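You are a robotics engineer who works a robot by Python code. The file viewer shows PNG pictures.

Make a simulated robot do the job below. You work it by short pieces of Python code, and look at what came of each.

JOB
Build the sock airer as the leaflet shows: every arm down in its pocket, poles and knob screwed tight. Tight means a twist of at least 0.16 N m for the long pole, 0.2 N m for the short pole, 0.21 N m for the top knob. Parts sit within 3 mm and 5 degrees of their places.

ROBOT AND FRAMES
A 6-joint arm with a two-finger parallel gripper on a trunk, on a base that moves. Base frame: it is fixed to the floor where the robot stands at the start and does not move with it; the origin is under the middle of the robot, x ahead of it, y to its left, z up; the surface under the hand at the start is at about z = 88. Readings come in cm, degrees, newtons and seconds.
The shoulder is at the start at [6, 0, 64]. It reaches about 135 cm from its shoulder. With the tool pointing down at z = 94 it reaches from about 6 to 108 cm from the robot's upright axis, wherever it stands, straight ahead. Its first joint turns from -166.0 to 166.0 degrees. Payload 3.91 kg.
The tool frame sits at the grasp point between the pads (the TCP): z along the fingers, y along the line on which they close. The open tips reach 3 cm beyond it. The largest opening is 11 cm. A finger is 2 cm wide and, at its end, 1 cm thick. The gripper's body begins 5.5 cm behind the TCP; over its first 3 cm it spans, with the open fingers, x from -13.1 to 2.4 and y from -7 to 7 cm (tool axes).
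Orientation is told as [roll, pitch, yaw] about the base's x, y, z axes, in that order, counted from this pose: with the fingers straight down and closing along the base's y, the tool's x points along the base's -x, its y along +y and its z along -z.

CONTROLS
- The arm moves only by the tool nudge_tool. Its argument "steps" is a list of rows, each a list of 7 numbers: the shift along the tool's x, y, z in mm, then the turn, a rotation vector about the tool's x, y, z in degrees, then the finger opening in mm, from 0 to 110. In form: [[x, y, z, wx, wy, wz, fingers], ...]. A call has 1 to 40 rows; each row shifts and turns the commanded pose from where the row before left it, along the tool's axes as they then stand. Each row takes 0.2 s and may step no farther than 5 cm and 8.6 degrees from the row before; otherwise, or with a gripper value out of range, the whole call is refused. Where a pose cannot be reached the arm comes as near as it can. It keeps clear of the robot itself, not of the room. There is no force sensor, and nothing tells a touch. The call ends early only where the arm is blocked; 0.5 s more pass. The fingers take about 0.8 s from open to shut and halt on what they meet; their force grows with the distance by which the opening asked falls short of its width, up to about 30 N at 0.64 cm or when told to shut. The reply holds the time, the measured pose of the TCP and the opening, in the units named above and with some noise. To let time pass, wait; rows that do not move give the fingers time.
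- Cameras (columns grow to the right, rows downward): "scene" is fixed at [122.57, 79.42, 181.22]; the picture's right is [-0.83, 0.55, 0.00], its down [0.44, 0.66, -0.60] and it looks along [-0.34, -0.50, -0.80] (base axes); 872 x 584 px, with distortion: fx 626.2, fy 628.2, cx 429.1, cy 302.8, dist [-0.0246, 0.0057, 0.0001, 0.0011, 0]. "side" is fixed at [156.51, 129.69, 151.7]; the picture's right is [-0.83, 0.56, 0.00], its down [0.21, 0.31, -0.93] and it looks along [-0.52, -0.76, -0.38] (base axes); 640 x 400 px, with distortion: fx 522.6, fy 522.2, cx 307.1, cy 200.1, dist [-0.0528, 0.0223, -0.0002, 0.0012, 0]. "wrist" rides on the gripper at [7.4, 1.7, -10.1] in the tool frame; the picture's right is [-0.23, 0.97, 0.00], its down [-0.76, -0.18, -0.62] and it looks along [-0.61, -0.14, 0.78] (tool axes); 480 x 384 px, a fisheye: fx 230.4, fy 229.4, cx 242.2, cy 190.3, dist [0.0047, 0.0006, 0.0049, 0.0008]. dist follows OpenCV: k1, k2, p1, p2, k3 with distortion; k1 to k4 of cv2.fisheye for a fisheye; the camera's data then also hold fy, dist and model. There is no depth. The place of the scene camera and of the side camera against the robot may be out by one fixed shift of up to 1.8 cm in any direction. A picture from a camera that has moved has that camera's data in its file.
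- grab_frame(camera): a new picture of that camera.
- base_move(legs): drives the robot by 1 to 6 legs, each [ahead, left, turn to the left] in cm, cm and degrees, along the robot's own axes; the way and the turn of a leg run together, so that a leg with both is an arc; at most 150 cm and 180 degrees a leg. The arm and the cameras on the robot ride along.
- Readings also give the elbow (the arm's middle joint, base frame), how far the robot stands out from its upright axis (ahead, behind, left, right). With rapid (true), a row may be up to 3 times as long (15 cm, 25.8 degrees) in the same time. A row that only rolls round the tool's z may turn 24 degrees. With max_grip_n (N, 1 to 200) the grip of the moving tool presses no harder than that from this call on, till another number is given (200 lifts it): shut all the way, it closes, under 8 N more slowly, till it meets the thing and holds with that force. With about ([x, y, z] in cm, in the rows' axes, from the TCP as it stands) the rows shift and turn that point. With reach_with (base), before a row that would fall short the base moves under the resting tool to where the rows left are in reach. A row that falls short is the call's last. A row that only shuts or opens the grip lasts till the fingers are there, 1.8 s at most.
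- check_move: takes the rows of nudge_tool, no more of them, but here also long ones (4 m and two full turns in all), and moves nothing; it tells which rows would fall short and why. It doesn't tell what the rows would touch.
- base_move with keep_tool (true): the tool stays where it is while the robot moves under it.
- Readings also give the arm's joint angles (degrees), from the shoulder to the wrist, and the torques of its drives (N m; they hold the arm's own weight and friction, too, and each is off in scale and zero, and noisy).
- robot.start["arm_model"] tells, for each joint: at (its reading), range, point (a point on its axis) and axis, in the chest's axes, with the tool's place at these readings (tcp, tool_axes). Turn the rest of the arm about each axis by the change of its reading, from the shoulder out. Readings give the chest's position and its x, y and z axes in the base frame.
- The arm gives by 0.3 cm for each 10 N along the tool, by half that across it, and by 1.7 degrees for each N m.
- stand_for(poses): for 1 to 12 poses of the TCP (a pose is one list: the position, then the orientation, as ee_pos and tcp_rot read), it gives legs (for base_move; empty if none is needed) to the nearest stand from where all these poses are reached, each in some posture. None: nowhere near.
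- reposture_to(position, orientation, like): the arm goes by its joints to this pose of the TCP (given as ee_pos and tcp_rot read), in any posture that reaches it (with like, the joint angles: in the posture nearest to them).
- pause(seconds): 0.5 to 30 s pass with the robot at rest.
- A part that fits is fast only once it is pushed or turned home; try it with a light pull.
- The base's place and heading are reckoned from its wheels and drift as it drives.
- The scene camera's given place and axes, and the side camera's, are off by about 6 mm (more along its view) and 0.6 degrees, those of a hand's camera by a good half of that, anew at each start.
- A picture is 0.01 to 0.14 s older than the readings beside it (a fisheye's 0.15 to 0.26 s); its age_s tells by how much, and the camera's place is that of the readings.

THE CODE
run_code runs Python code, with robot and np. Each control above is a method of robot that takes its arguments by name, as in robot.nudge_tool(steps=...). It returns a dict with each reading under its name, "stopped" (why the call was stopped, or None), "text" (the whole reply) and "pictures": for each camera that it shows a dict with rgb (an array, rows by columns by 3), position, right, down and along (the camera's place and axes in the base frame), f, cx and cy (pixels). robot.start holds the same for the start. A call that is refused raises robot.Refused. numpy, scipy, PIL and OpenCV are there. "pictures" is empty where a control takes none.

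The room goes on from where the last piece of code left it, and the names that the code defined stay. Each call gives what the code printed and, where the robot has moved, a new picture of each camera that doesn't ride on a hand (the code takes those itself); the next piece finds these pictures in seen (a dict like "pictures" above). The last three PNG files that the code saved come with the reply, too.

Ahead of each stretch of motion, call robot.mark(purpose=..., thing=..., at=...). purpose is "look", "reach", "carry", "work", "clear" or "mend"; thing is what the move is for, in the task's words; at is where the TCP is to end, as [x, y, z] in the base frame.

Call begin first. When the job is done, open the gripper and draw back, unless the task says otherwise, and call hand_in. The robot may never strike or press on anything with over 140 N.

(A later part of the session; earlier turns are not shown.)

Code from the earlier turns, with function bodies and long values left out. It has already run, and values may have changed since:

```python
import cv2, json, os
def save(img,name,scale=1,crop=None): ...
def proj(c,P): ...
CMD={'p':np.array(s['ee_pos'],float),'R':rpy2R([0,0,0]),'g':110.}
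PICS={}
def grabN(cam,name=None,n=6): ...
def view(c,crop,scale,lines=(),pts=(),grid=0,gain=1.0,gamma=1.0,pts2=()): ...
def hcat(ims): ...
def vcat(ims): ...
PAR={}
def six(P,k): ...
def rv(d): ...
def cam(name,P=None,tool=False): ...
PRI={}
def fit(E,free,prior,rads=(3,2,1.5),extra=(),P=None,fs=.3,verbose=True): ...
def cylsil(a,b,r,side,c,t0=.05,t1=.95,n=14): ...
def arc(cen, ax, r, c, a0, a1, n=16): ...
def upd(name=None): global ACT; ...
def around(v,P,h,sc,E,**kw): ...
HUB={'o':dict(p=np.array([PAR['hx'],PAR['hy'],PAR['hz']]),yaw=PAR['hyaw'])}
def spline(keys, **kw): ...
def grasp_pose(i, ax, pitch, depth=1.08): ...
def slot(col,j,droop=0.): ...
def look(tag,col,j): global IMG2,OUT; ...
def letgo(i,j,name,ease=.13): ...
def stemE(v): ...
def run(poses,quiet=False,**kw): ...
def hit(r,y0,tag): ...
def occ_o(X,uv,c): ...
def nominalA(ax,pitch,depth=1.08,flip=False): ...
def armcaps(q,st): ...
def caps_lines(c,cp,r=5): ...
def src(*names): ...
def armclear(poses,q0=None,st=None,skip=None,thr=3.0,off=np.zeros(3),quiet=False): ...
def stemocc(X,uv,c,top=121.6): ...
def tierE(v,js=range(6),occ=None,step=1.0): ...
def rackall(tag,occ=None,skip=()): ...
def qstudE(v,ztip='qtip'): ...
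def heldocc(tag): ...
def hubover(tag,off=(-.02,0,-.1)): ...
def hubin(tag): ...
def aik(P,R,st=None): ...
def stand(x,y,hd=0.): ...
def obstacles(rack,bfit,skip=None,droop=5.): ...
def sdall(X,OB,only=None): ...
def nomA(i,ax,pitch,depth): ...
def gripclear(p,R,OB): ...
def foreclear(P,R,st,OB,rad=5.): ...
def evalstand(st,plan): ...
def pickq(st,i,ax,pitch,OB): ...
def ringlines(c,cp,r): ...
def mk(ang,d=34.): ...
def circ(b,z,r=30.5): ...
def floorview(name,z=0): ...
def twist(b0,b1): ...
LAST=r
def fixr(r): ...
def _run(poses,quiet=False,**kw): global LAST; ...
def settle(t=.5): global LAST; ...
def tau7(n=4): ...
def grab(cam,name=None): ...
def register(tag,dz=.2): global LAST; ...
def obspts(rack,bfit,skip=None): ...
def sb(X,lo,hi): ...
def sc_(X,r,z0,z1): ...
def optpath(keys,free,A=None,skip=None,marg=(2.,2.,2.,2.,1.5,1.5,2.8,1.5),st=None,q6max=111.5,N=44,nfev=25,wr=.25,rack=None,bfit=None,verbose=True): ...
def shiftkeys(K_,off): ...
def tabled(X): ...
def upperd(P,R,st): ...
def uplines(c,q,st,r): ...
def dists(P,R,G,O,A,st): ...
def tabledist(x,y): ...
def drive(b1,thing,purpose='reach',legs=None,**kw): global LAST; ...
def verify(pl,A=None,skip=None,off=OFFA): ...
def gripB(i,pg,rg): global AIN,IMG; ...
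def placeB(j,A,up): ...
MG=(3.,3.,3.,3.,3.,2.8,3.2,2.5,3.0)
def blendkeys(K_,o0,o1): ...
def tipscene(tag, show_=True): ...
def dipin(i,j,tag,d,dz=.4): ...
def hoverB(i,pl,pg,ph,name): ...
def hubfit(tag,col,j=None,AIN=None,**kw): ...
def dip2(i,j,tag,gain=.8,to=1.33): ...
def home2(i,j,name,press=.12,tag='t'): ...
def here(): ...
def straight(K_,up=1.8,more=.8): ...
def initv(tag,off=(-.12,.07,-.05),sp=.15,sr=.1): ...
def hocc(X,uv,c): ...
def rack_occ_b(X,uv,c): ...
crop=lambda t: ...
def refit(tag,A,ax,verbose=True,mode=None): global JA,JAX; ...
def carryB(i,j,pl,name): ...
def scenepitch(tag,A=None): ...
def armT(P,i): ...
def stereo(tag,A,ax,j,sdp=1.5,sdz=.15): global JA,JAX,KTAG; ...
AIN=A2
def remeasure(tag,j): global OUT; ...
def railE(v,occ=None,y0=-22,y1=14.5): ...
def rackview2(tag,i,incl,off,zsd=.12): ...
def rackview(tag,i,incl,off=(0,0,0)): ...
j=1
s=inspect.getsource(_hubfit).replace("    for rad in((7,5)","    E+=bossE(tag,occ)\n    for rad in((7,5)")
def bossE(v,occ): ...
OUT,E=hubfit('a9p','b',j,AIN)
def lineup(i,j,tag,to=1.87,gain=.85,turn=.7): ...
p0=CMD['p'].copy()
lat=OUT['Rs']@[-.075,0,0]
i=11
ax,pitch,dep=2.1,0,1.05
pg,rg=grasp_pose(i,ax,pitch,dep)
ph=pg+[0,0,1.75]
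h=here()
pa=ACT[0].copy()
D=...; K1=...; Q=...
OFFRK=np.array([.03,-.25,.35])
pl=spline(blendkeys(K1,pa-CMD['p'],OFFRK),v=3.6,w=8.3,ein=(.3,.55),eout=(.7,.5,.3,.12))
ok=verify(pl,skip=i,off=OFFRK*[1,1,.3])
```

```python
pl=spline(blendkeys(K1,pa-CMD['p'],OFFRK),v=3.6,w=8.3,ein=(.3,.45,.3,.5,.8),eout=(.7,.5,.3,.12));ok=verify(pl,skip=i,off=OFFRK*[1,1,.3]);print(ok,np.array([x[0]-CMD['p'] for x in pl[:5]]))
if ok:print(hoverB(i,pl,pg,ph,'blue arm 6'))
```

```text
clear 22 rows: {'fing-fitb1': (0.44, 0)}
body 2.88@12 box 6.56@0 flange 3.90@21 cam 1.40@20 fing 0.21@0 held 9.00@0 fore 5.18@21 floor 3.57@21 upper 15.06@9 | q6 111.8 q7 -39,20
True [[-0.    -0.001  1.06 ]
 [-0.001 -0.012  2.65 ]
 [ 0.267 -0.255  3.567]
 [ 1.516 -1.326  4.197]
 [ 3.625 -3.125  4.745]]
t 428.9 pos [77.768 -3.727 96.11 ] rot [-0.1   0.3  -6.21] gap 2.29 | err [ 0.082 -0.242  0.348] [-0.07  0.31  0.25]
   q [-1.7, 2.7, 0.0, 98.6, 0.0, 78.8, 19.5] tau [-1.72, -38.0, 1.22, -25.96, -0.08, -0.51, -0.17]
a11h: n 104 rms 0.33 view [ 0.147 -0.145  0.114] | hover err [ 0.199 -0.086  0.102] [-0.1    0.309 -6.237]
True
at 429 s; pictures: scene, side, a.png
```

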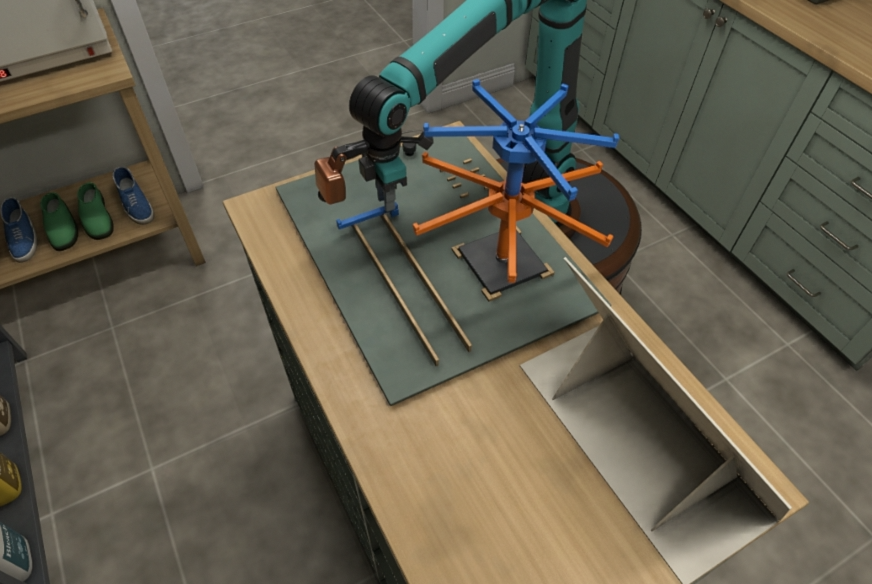

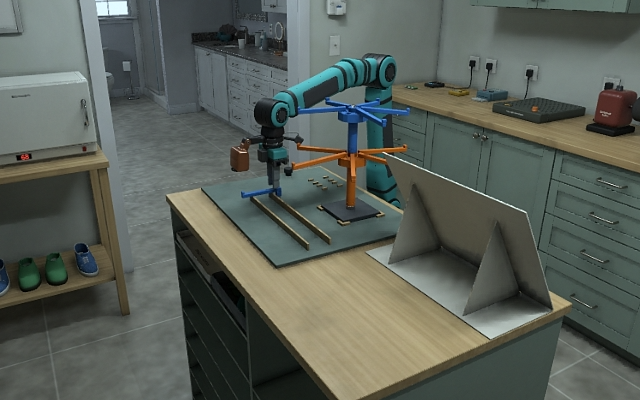

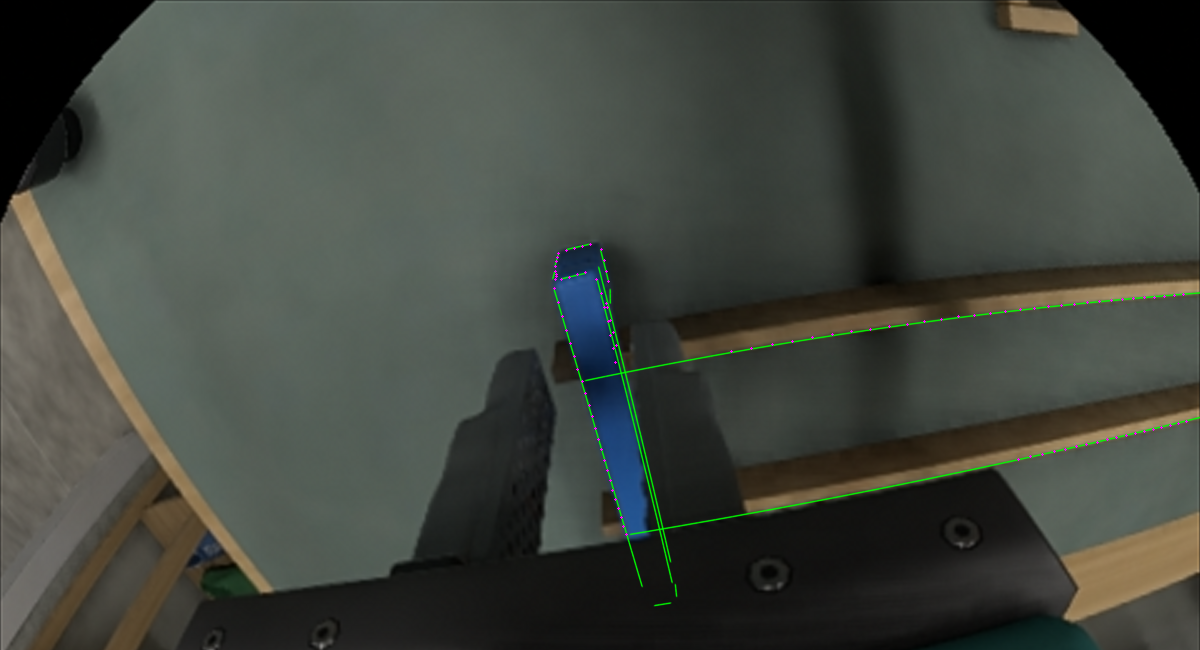

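```python
ax=1.85;pg,rg=grasp_pose(i,ax,pitch,1.03)
print(gripB(i,pg,rg),nomA(i,ax,pitch,dep)[0]);save(IMG,'a.png')
A1,E1=refit('a11g',AIN,3.2);print(A1[0],AIN[0])
j=0;pt,r=placeB(j,AIN,2.3);pt=pt+slot('b',j)[1][:,0]*.15;print(pt,r);h=here();pa=ACT[0].copy()
K2,D,Q=optpath([(pa,h[1],0),(pa+[0,0,3.2],h[1],0),(np.array([84,-5,104.]),np.array([0,0,-3.]),0),(np.array([87,2,117.]),np.array([0,-3,5.]),0),(np.array([81,15,126.]),np.array([0,-10,15.]),0),(pt+[1.5,.5,2.2],r+[0,-2,0],0),(pt,r,0)],[2,3,4,5],A=AIN,skip=i,marg=MG,nfev=18,wr=.2,N=56,q6max=112)
print(np.c_[D,Q[:,4:]][::3].round(1))
OFFP=np.array([0.03,-.4,0])
pl=spline(blendkeys(K2,pa-CMD['p'],OFFP),v=3.4,w=8.3,ein=(.25,.45,.7),eout=(.7,.4,.15));ok=verify(pl,AIN,skip=i,off=(pa-CMD['p']+OFFP)/2);print(ok)
```

```text
t 431.4 pos [77.179 -3.523 94.07 ] rot [-0.2   0.3  -6.21] gap 1.13 | err [-0.06  -0.152  0.14 ] [-0.17  0.32  0.25]
   q [-2.1, 2.5, 0.0, 100.8, 0.0, 76.8, 19.9] tau [-0.08, -38.75, 1.32, -25.87, -0.05, -0.32, -0.11]
a11g: n 42 rms 0.25 view [ 0.216 -0.15   0.195] | in hand [ 1.656 -0.019  1.862] from rack [ 1.765 -0.013  1.863] [-179.8    0.3 -180. ]
True [ 1.85 -0.    1.95]
Jx=0.025(0.02) Jy=-0.016(0.02) Jz=0.005(0.05) Jt=0.080(0.49) Jp=-0.051(0.65)
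n 59 mad 0.18 rms 0.47
[ 1.661 -0.021  1.86 ] [ 1.686 -0.     1.862]
[ 68.8    20.446 124.892] [-0.174 -2.18  21.287]
keys [([81.9, -6.7, 104.2], [4.0, -6.0, 8.0]), ([85.8, 2.5, 116.4], [0.0, -6.0, 7.0]), ([80.9, 14.4, 125.2], [0.0, -8.0, 15.0]), ([71.8, 20.3, 126.9], [-0.0, -5.0, 20.0])]
body 2.94@3 box 7.67@0 flange 3.63@0 cam 1.71@2 fing 0.49@0 held -0.01@0 fore 3.83@0 floor 0.27@0 upper 15.95@37 | q6 108.6 q5 -2,3 q7 4,20 len 55
[[  3.4   7.7   3.6   1.8   0.5  -0.    3.8   0.3  20.5  -0.   76.6  20. ]
 [  2.9   9.2   3.8   1.7   1.8   1.4   5.3   2.   20.6   0.1  78.2  19.3]
 [  3.1  10.    4.4   2.4   3.5   2.1   6.3   3.8  20.6   0.4  79.3  17.2]
 [  3.7  11.3   5.8   3.8   5.3   3.6   7.2   5.6  20.5   0.9  80.   13.6]
 [  4.6  13.2   7.8   5.8   7.2   5.4   8.5   7.4  20.3   2.   80.4   8.7]
 [  5.9  15.    9.8   7.6   8.6   7.6   9.4   9.6  20.    2.7  81.5   5.2]
 [  7.6  14.9  10.1   9.2   9.1  10.3   9.8  12.1  19.5   2.8  83.6   3.9]
 [  7.6  13.8   9.8  10.3   9.7  10.1   9.8  15.1  18.7   2.1  86.7   4.9]
 [  5.6  13.1   8.5   7.7   9.6  10.4   9.7  18.4  17.8   0.9  90.5   7.2]
 [  4.1  12.9   7.8   6.4   7.5  10.7   9.7  21.4  17.   -0.1  94.2   9. ]
 [  4.2  13.3   8.2   6.7   5.6   7.4   9.8  24.2  16.4  -0.7  97.4  10.3]
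 [  5.8  14.3   9.6   8.5   4.2   4.5  10.2  26.7  16.1  -1.2 100.2  11.2]
 [  7.5  15.2  11.4  10.5   3.7   3.   10.8  28.8  15.9  -1.4 102.6  11.9]
 [  8.8  15.2  13.1  11.8   3.1   3.   11.6  30.4  16.   -1.6 104.6  12.5]
 [  9.9  15.1  14.4  12.8   4.1   3.5  12.6  31.5  16.3  -1.6 106.2  13. ]
 [ 10.8  14.9  14.8  12.9   4.2   3.4  13.4  32.   16.9  -1.5 107.3  13.6]
 [ 10.8  14.7  14.6  13.1   3.9   2.9  13.4  32.1  17.5  -1.4 108.   14.2]
 [ 10.1  14.4  14.   13.2   3.1   1.7  13.4  31.9  18.1  -1.2 108.5  14.8]
 [  9.1  13.3  13.3  13.1   1.9   1.   13.4  31.2  18.7  -0.9 108.6  15.4]]
clear 20 rows: {'held-mat': (0.51, 0), 'held-hubb': (0.82, 19), 'held-fitb1': (1.04, 19), 'held-fitb5': (1.07, 19)}
body 2.91@1 box 8.32@0 flange 3.69@0 cam 1.82@0 fing 0.89@0 held 0.65@0 fore 4.34@0 floor 0.93@0 upper 15.92@12 | q6 108.9 q7 4,20
True
at 431 s; pictures: scene, side, a.png
```

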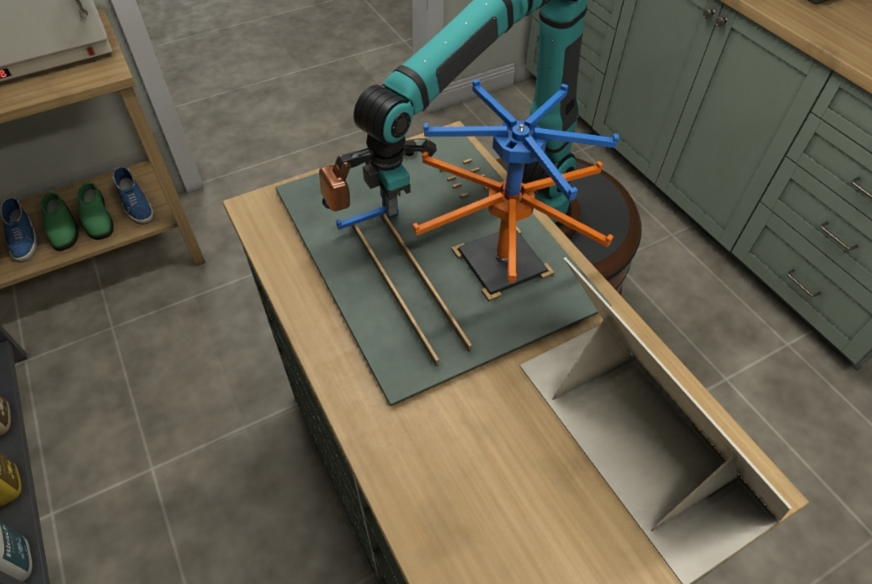

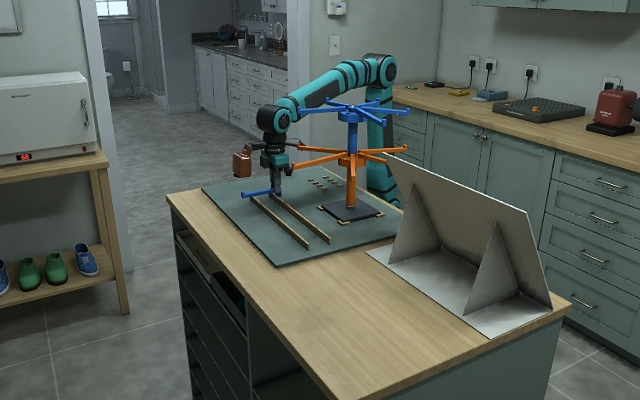

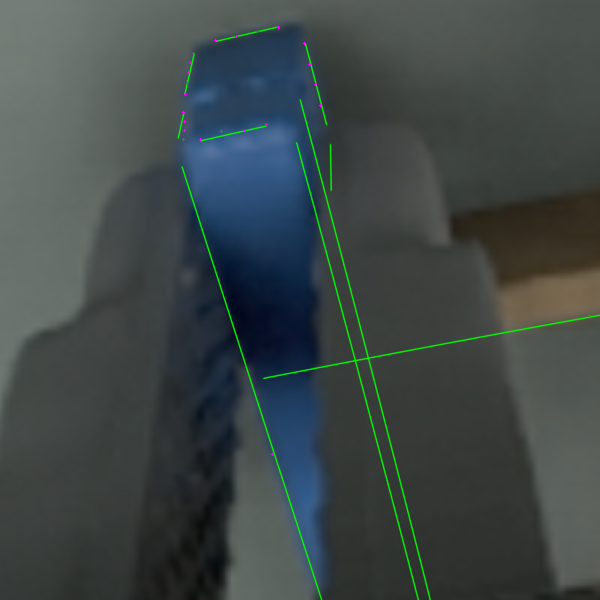

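```python
VOFF=(.12,-.25,-.1)
print(carryB(i,j,pl,'blue arm 6'))
cr=lambda t:view(cam(t),(205,100,265,160),7.2,gamma=.55,gain=1.1)
save(hcat([cr('a11g'),cr('a11p'),view(cam('a11p'),(120,0,360,180),2.4)]),'b.png')
```

```text
t 436.6 pos [ 68.791  20.547 125.03 ] rot [-0.1  -2.1  21.69] gap 1.13 | err [ 0.021 -0.299  0.138] [0.04 0.1  0.41]
   q [-25.5, 9.0, 0.0, 59.8, -0.7, 109.0, 15.3] tau [-0.76, -44.54, 0.37, -22.49, -0.13, -0.59, -0.19]
a11p: n 61 rms 0.29 yaw 21.28 tilt [-0.4 -0.1] view [ 0.01 -0.2  -0.03] | off (rad,tan,up) [ 0.096 -0.071  2.507] ang [ 0.1 -2.1  0.3]
act-cmd [ 0.03  -0.476  0.101]
True
at 437 s; pictures: scene, side, a.png, b.png
```

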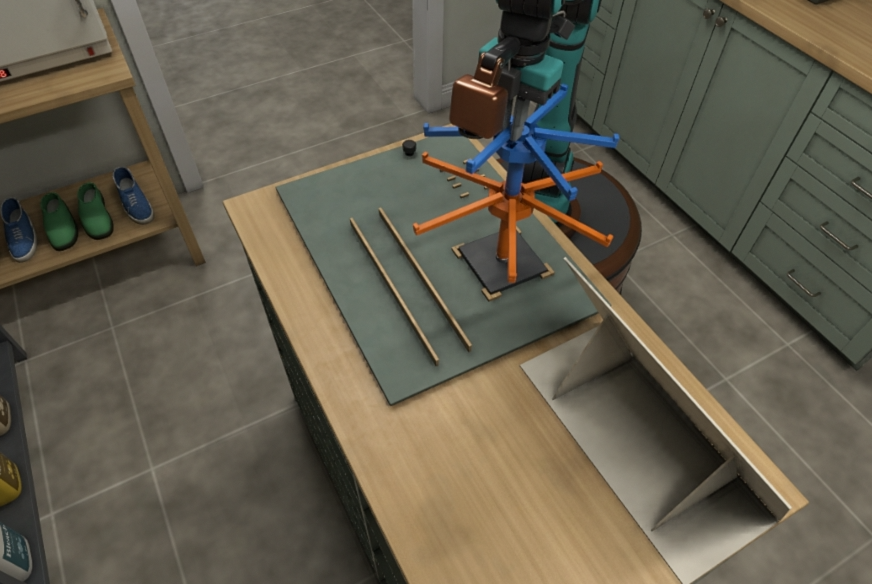

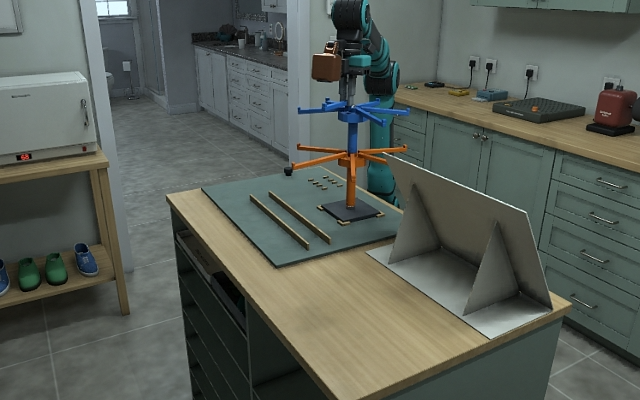

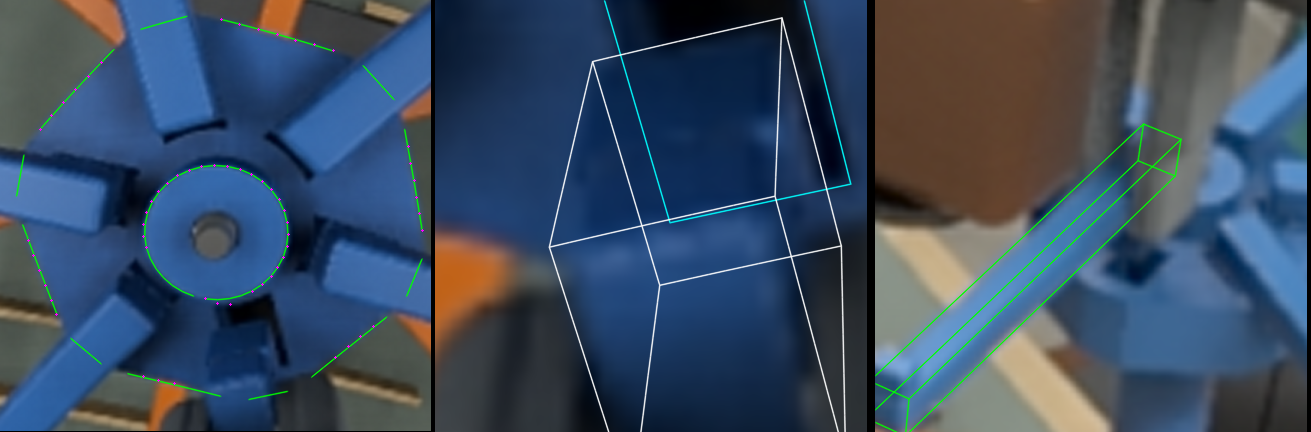

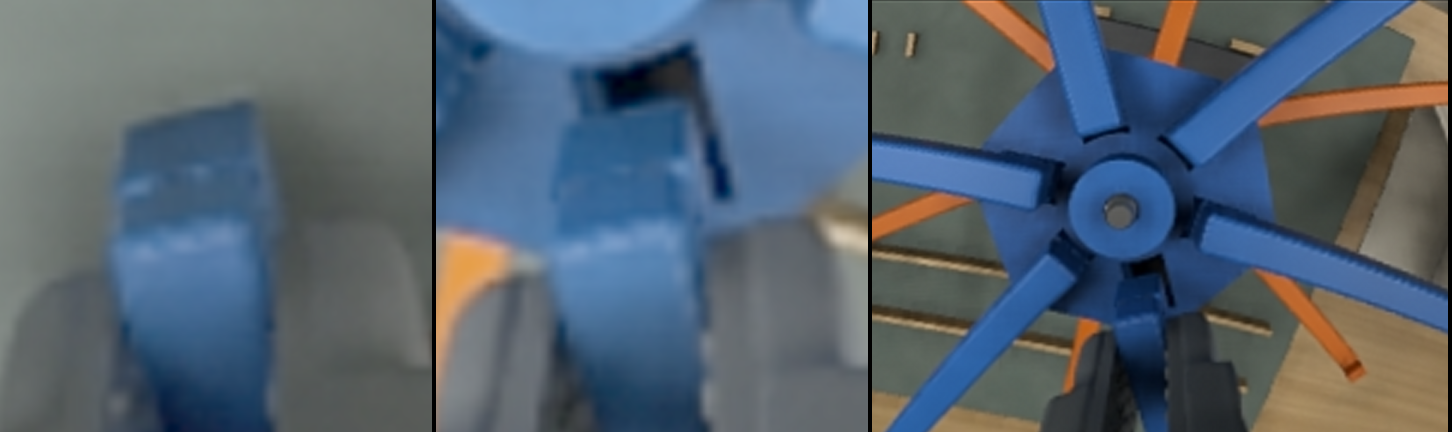

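```python
s=s.replace("and(k!=j or AIN is None)","");exec(s,globals());HUBFITSRC=s
OUT,E=hubfit('a11p','b',j,AIN)
o=OUT;p0=CMD['p'].copy();R0_=CMD['R'];piv=o['tb']-(ACT[0]-p0)
w=o['Rs']@np.array([0,-o['ang'][1]*.9,0]);lat=-(o['lat']-o['Rs'][:,0]*.02)*.7;g=o['e'][2]-1.97
run([(piv+rv(w*f)@(p0-piv)+lat*f-[0,0,g*z],rv(w*f)@R0_,0) for f,z in zip((.35,.8,1,1),(.15,.45,.8,1))],quiet=True)
look('a11q','b',j);print('tau',LAST['joint torques'][:6]);save(hcat([IMG2,tipscene('a11q')]),'a.png')
```

```text
a11p: n 63 rms 0.29 yaw 21.34 tilt [-0.1  0. ] view [ 0.01 -0.2  -0.03] | off (rad,tan,up) [ 0.093 -0.074  2.521] ang [ 0.1 -2.4  0.3]
a11q: n 59 rms 0.13 yaw 21.39 tilt [0.  0.2] view [-0.02 -0.13 -0.09] | off (rad,tan,up) [-0.003  0.016  1.946] ang [ 0.4 -0.2  0.2]
tau [-0.66, -45.48, 1.1, -23.18, 0.02, -0.29]
at 439 s; pictures: scene, side, a.png
```

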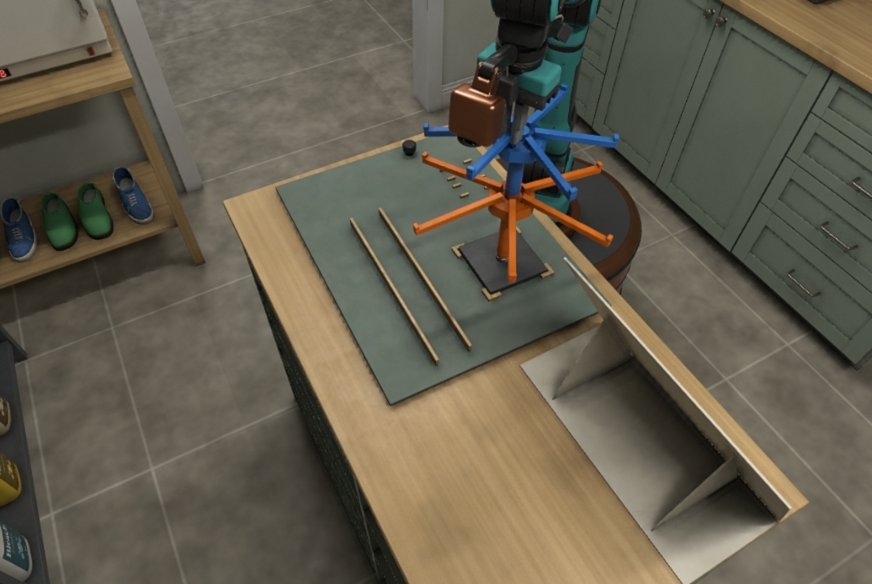

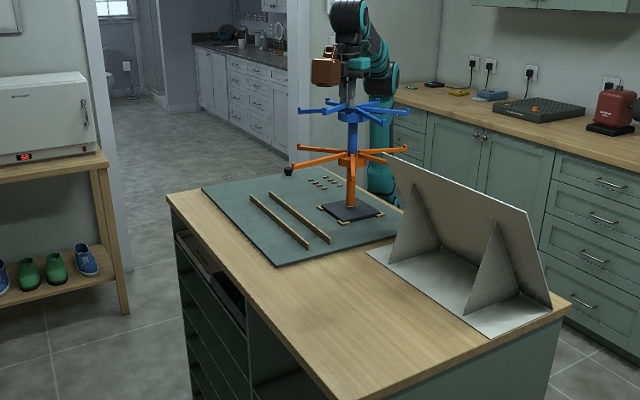

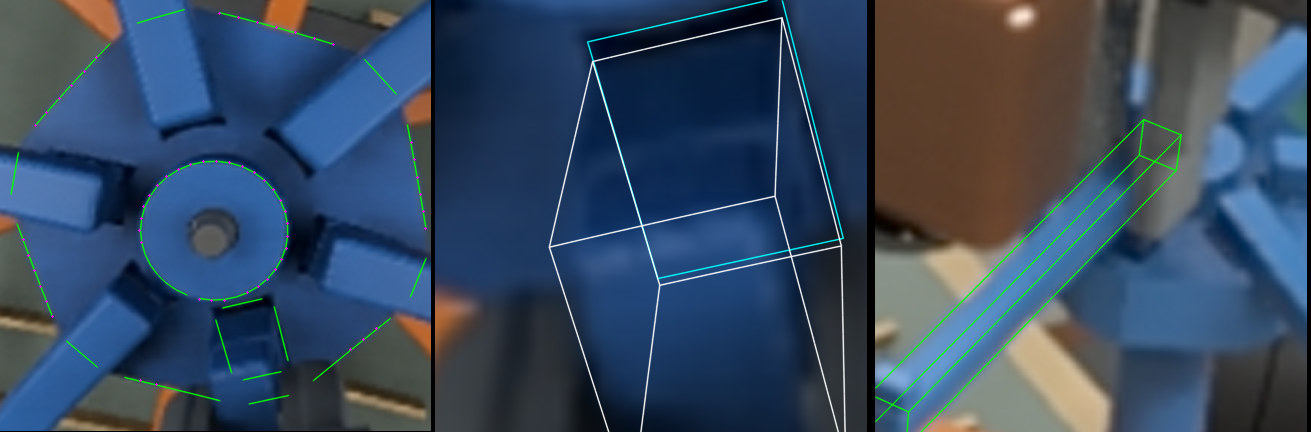

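```python
dip2(i,j,'r',gain=0,to=1.4)
if OUT['e'][2]<1.5 and LAST['joint torques'][1]<-43:print(home2(i,j,'blue arm 6',press=.18))
```

```text
a11r: n 56 rms 0.11 yaw 22.07 tilt [-0.2  0.2] view [-0.06 -0.26 -0.06] | off (rad,tan,up) [ 0.025 -0.     1.423] ang [ 0.4 -0.1 -0.5]
tau [-0.87, -45.79, 0.54, -23.8, -0.02, -0.32]
a11t: n 49 rms 0.12 yaw 22.28 tilt [-0.   0.2] view [ 0.01 -0.39 -0.14] | off (rad,tan,up) [-0.071  0.01   0.128] ang [ 0.4 -0.2 -0.7]
tau [0.59, -43.19, 1.7, -22.07]
True
at 443 s; pictures: scene, side, a.png
```

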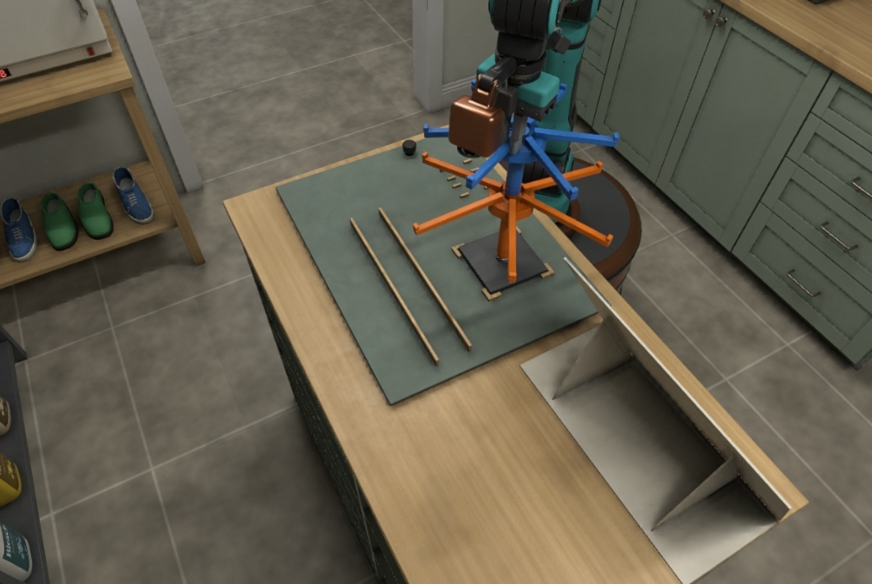

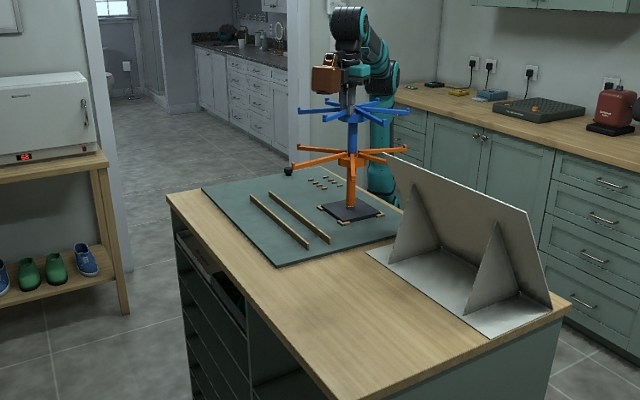

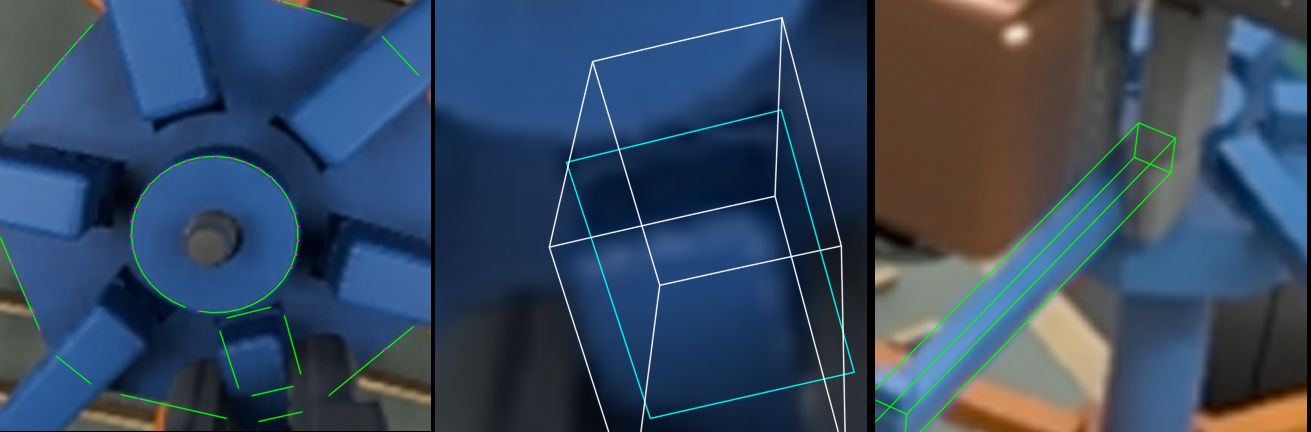

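```python
letgo(i,j,'blue arm 6',ease=.1);HUB['b']['tilt']=np.zeros(2)
grabN('scene','S_kn',12);grabN('side','D_kn',16)
KN=np.array([63.1,-18.5,91.]);ims=[]
for v,h_ in(('S_kn',16),('D_kn',12),('wp1',18),('regA',18),('ref1',18),('a11h',30)):
    ims.append(cv2.resize(around(v,KN,h_,12,[],gamma=.5,gain=1.3),(400,400)))
sc=[]
for n,c in PICS.items():
    if c['model']=='fisheye':
        try:
            cc=cam(n);uv=proj(cc,KN)[0];d=np.linalg.norm(cc['position']-KN)
            if 20<uv[0]<460 and 15<uv[1]<215 and np.hypot(uv[0]-242,uv[1]-190)<225:sc.append((round(d,1),n))
        except:pass
sc.sort();print(sc[:14])
ims2=[cv2.resize(around(n,KN,int(700/d),10,[],gamma=.5,gain=1.3),(400,400)) for d,n in sc[:12:2]]
save(vcat([hcat(ims[:4]),hcat(ims[4:]+ims2[:2]),hcat(ims2[2:])]),'a.png')
```

```text
[(np.float64(39.8), 'wp1'), (np.float64(40.9), 'W0'), (np.float64(46.1), 'lp5'), (np.float64(46.1), 'lp6'), (np.float64(46.5), 'lp4'), (np.float64(47.2), 'lp10'), (np.float64(49.7), 'oh9'), (np.float64(49.8), 'a7t'), (np.float64(49.8), 'oh10'), (np.float64(50.7), 'a7r'), (np.float64(50.7), 'lp7'), (np.float64(50.7), 'lp8'), (np.float64(50.7), 'lp9'), (np.float64(50.9), 'a7q')]
at 443 s; pictures: scene, side, a.png
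```

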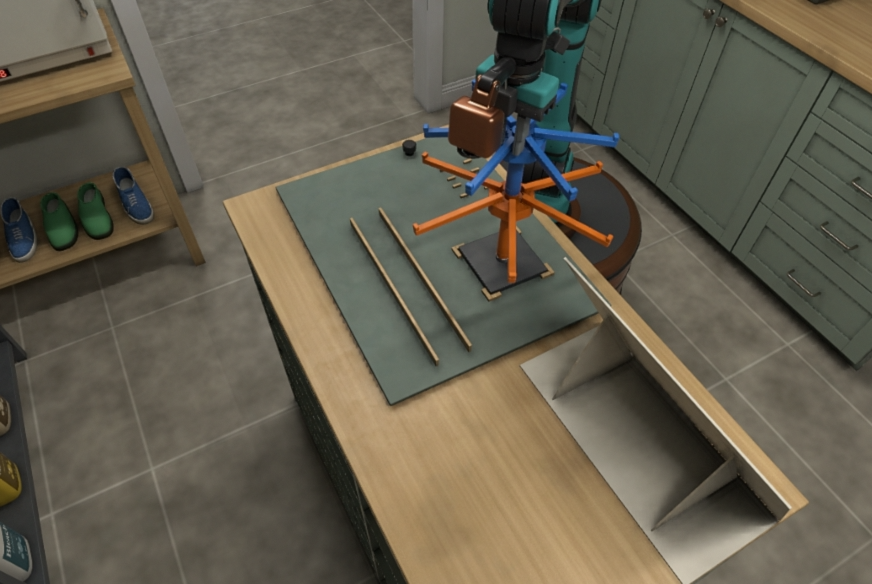

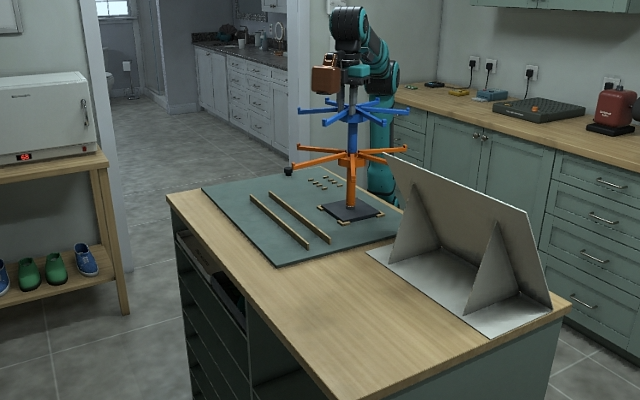

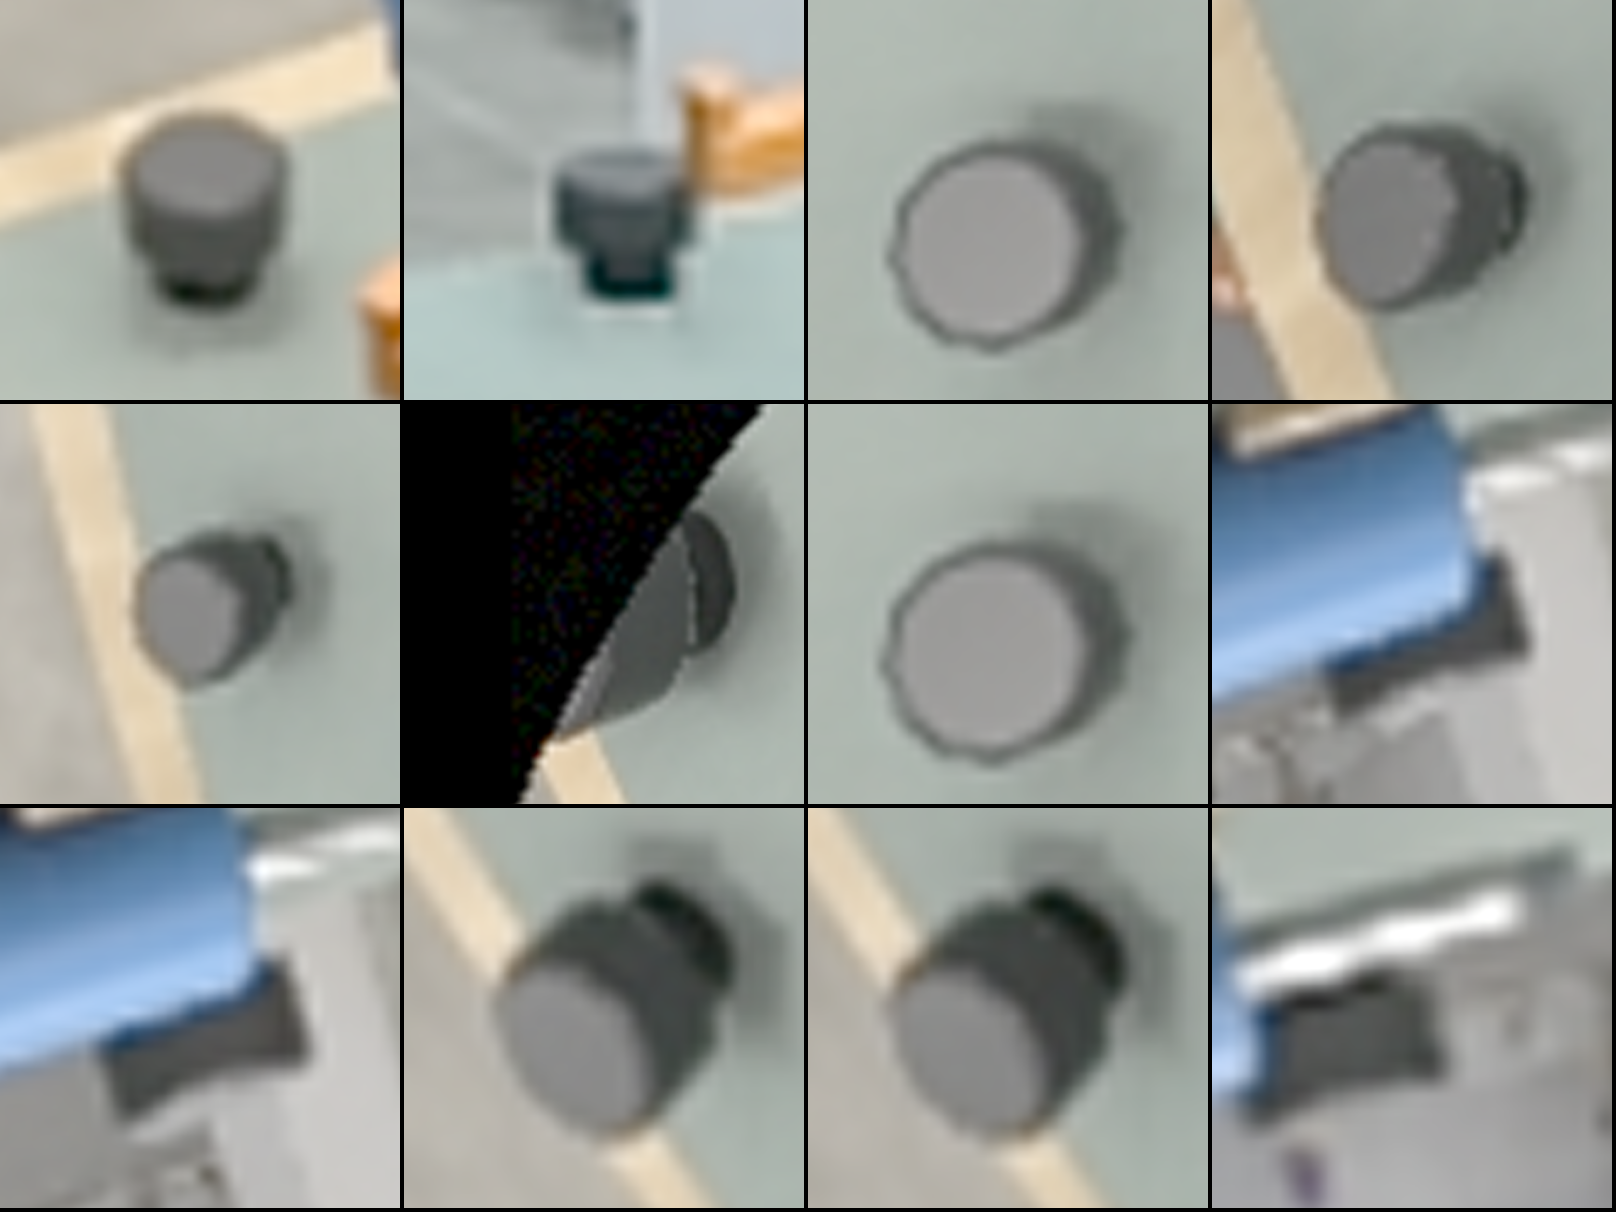

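```python
def knobE(v,tool=False,occ=None,k='n',foot=True,mode='rgb',neck=True):
    ax_=lambda P:(rv([-P.get(k+'b',0),P.get(k+'a',0),0])[:,2]*(-1 if tool else 1))
    C=lambda P,d:np.array([P[k+'x'],P[k+'y'],P[k+'z']])-ax_(P)*d
    E=[];kw=dict(v=v,sil=1,mode=mode,tool=tool,thr=4)
    if occ:kw['vis']=lambda X,uv,c:~occ(X,uv,c)
    E.append(dict(name='topf',f=lambda P,c:arc(C(P,.05),ax_(P),P['nr']-.03,c,100,260,16),**kw))
    E.append(dict(name='topn',w=.25,f=lambda P,c:arc(C(P,.05),ax_(P),P['nr']-.05,c,-65,65,12),**kw))
    for sd in(1,-1):E.append(dict(name='side',f=lambda P,c,sd=sd:cylsil(C(P,0),C(P,P['nh']),P['nr'],sd,c,.2,.8,5),**kw))
    for a0,a1 in((50,80),(-80,-50)):E.append(dict(name='hb',w=.3,f=lambda P,c,a0=a0,a1=a1:arc(C(P,P['nh']-.05),ax_(P),P['nr']-.03,c,a0,a1,5),**kw))
    if foot:E.append(dict(name='foot',w=.3,f=lambda P,c:arc(C(P,P['nL']),ax_(P),P['nn'],c,-50,50,9),**kw))
    return E
PAR.update(nx=63.1,ny=-18.5,nz=92.3,nr=1.5,nh=1.8,nL=3.05,nn=1.0,na=0.,nb=0.)
fr=initv('wp1',(0,0,-.1),sp=.15,sr=.1)
E=[]
for v in('S_kn','D_kn','regA','ref1','a7t'):E+=knobE(v)
E+=knobE('wp1',foot=False)
fr2=[f'v_{t}_{k}' for t in('regA','ref1','a7t') for k in(3,4,5)]
sv={k:PAR[k] for k in fr2};pr=dict(PRI);pr.update({k:(PAR[k],.15) for k in fr2})
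fit(E,['nx','ny','nz','nr','nh','nL','nn']+fr+fr2,pr,rads=(3,2,1.5))
save(hcat([cv2.resize(around(v,KN,h_,12,E,gamma=.5,gain=1.3),(300,300)) for v,h_ in(('S_kn',16),('D_kn',12),('wp1',18),('regA',18),('ref1',18),('a7t',14))]),'a.png');PAR.update(sv)
```

```text
nx=62.946(0.06) ny=-18.847(0.10) nz=91.793(0.10) nr=1.535(0.02) nh=1.518(0.14) nL=2.524(0.27) nn=1.181(0.24)
n 333 mad 0.16 rms 0.4
at 443 s; pictures: a.png
```

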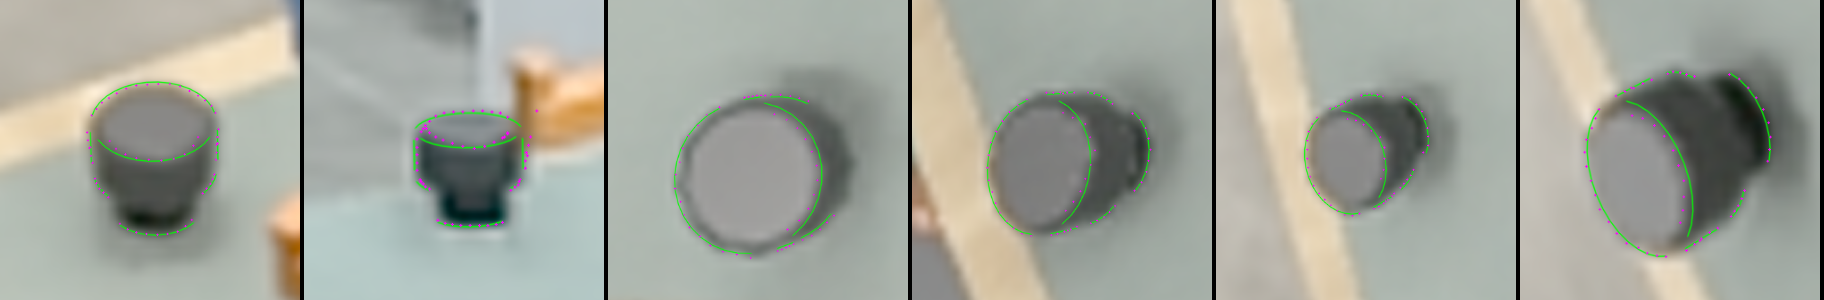

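```python
settle();grabN('wrist','tier',8);OUT_,E=hubfit('tier','b',None,None,off=(0,-.35,-.12))
def tipE(v):
    return [dict(v=v,sil=1,name='tip',mode='rgb',thr=4,f=lambda P,c:arc(np.array([P['ux'],P['uy'],P['uz']]),(0,0,1),P['ur'],c,-175,175,20))]
PAR.update(ux=65.49,uy=19.15,uz=121.55,ur=.3)
Et=[]
for t in('tier','a11q','a9q','a6q','a4q','a3q','a1q'):Et+=tipE(t)
fit(Et,['ux','uy','uz','ur'],{},rads=(3,2,1.5))
Et=tipE('tier');fit(Et,['ux','uy'],{},rads=(2,1.5))
save(hcat([around('tier',HUB['b']['p'],75,5,E+Et),around('tier',np.array([65.49,19.15,121.3]),18,20.8,Et,gamma=.7)]),'a.png')
KP=np.array([PAR['nx'],PAR['ny'],PAR['nz']]);pg=KP+[0,0,3-1.7];rg=np.array([0,0,100.]);ph=pg+[0,0,2.9];h=here();pa=ACT[0].copy();print(h,pa-CMD['p'])
K1,D,Q=optpath([(pa,h[1],23),(pa+[0,0,1.8],h[1],23),(pa+[0,0,3.4],h[1]+[0,-3,0],23),(np.array([66,5,127.]),np.array([0,-3,45.]),30),(np.array([63,-14,118.]),np.array([0,0,80.]),44),(ph+[0,-.5,7],rg,46),(ph,rg,46)],[3,4],marg=MG,nfev=18,wr=.2,N=50,q6max=112.3)
print(np.c_[D,Q[:,4:]][::3].round(1))
OFFK=np.array([.1,-.2,.3])
pl=spline(blendkeys(K1,pa-CMD['p'],OFFK),v=3.6,w=8.3,ein=(.3,.45,.6),eout=(.7,.5,.2));ok=verify(pl,off=OFFK*[1,1,.3]);print(ok,np.array([x[0]-CMD['p'] for x in pl[:4]]))
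```

```text
tier: n 48 rms 0.12 yaw 21.84 tilt [0.2 0.1] view [ 0.03 -0.27 -0.12]
ux=65.490(0.01) uy=19.162(0.01) uz=121.343(0.02) ur=0.296(0.01)
n 140 mad 0.27 rms 0.39
ux=65.473(0.02) uy=19.134(0.02)
n 20 mad 0.26 rms 0.33
(array([ 68.858,  20.931, 122.263]), array([-0.176, -0.038, 21.718]), 23) [-0.011 -0.478  0.268]
keys [([67.4, 4.1, 128.1], [0.0, -4.0, 49.0]), ([65.4, -10.5, 119.8], [0.0, -4.0, 78.0])]
body 6.53@0 box 2.98@36 flange 10.81@0 cam 10.89@0 fing 0.06@0 held 9.00@0 fore 11.44@0 floor 3.69@49 upper 18.85@8 | q6 109.7 q5 -1,3 q7 -101,15 len 61
[[   6.5    6.6   10.8   10.9    0.1    9.    11.4   30.2   19.1   -0.2  107.9   15. ]
 [   7.5    7.6   11.8   11.9    0.3    9.    11.9   31.2   19.    -0.2  109.    15. ]
 [   8.3    8.5   12.6   12.6    0.8    9.    12.2   32.    18.9   -0.3  109.6   15. ]
 [   8.9    9.3   13.2   13.2    1.3    9.    12.6   32.7   18.9   -0.5  109.7   14.9]
 [   9.3   10.    13.7   13.5    1.6    9.    13.    33.2   19.    -0.7  109.3   14. ]
 [   9.8   10.7   14.2   14.     2.     9.    14.2   33.7   19.4   -0.6  108.8    9.5]
 [  10.5   11.4   15.    15.3    2.8    9.    16.1   34.3   20.1   -0.1  108.4    1.4]
 [  11.7   12.1   16.4   15.5    3.8    9.    18.1   34.9   21.     0.8  108.2  -10.3]
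 [  11.6   11.6   16.    15.8    3.8    9.    19.    34.6   22.     1.8  107.7  -23.1]
 [  10.7   10.6   15.1   16.8    3.     9.    19.4   33.3   23.     2.7  106.5  -36.2]
 [   9.6    8.7   14.2   17.3    5.8    9.    18.8   31.1   23.9    3.2  104.7  -49.9]
 [   9.9    5.5   13.8   18.5   10.1    9.    17.9   28.    24.8    3.3  102.3  -62.9]
 [  11.5    3.    14.2   20.1   14.4    9.    17.1   24.1   25.5    2.8   99.1  -74.8]
 [  14.4    5.9   15.6   22.1   16.2    9.    16.3   19.4   26.1    1.9   94.8  -85.4]
 [  16.5    8.2   16.    23.8   11.     9.    15.9   14.4   26.6    1.    89.8  -93.7]
 [  14.6   10.    16.9   19.7    6.4    9.    16.1    9.6   26.8    0.3   84.9  -99. ]
 [  10.1   10.7   14.5   15.8    2.2    9.    16.4    5.1   26.8    0.1   80.1 -101.1]]
clear 21 rows: {'fing-fitb0': (0.38, 0), 'fing-hubb': (0.41, 0), 'fing-knob': (0.55, 20), 'fing-fitb1': (0.68, 0), 'fing-fitb5': (0.84, 0)}
body 7.40@0 box 2.87@12 flange 11.66@0 cam 11.73@0 fing 0.20@0 held 9.00@0 fore 11.67@0 floor 3.48@20 upper 18.81@1 | q6 109.4 q7 -101,15
True [[-0.001 -0.003  1.035]
 [-0.014 -0.034  2.587]
 [-0.181 -1.859  3.404]
 [-0.478 -5.233  4.038]]
at 444 s; pictures: scene, side, a.png
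```

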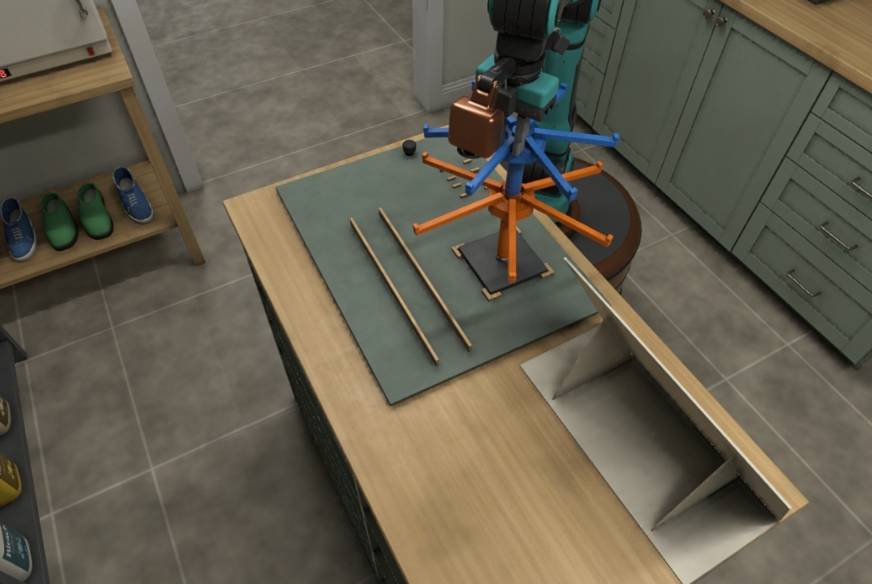

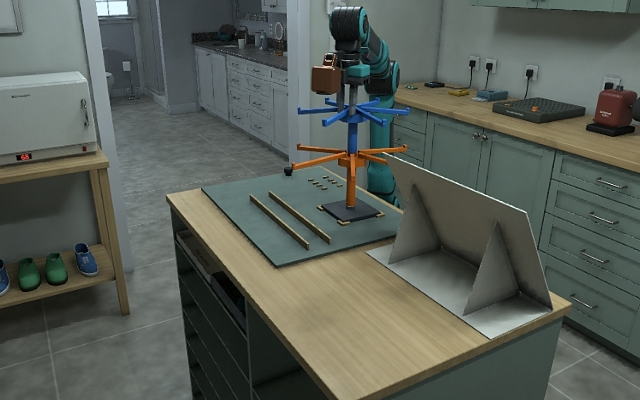

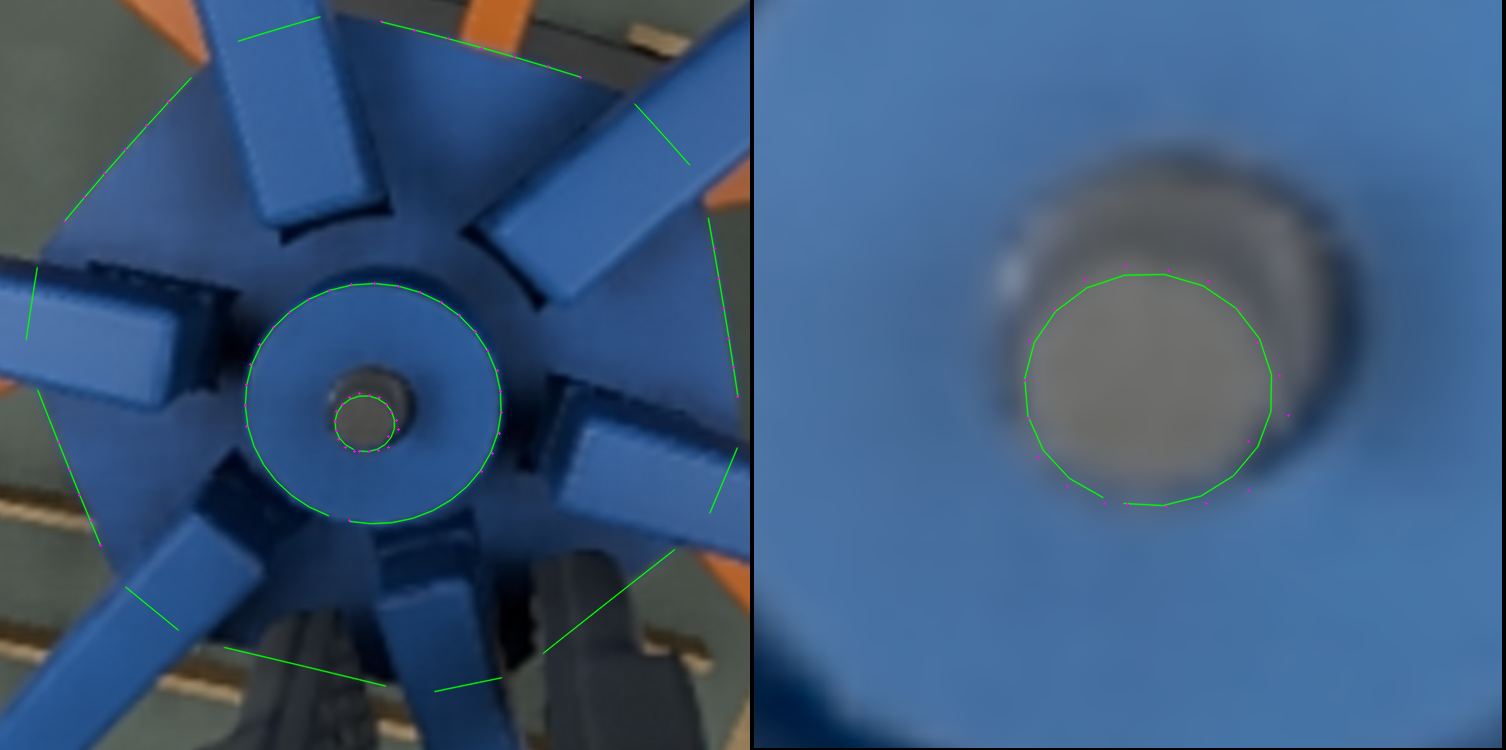

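```python
pl=spline(blendkeys(K1,pa-CMD['p'],OFFK),v=3.6,w=8.3,ein=(.3,.42,.4,.7),eout=(.7,.5,.2))
robot.mark(purpose='reach',thing='top knob',at=pg.round(1).tolist())
run(pl);settle();grabN('wrist','kn1',8);grabN('scene','S_tier',10);grabN('side','D_tier',12)
fr=initv('kn1',(.1,-.15,.15),sp=.3,sr=.08);PRI['v_kn1_2']=(.15,.12)
E=knobE('kn1');fit(E,fr+['nL','nn','nh'],dict(PRI,nn=(1.1,.1),nL=(2.6,.15),nh=(1.55,.15)),rads=(8,4,2,1.5));upd('kn1');print(six(PAR,'v_kn1_'),ACT[0]-ph)
save(hcat([around('kn1',KP,45,9,E,gamma=.6),view(cam('kn1'),(0,0,480,384),810/384)]),'a.png')
```

```text
t 449.1 pos [ 62.649 -18.96   95.93 ] rot [  0.3   -0.1  100.09] gap 4.53 | err [-0.197 -0.313  0.237] [0.05 0.31 0.09]
   q [12.8, -13.2, 0.0, 114.5, 0.0, 78.9, -101.3] tau [-1.28, -16.44, 1.54, -26.05, 0.05, -0.05, -0.19]
nL=2.630(0.14) nn=1.168(0.06) nh=1.580(0.14)
n 54 mad 0.25 rms 0.54
[ 0.451 -0.233  0.039 -0.001 -0.002 -0.   ] [ 0.154 -0.336 -0.025]
at 450 s; pictures: scene, side, a.png
```

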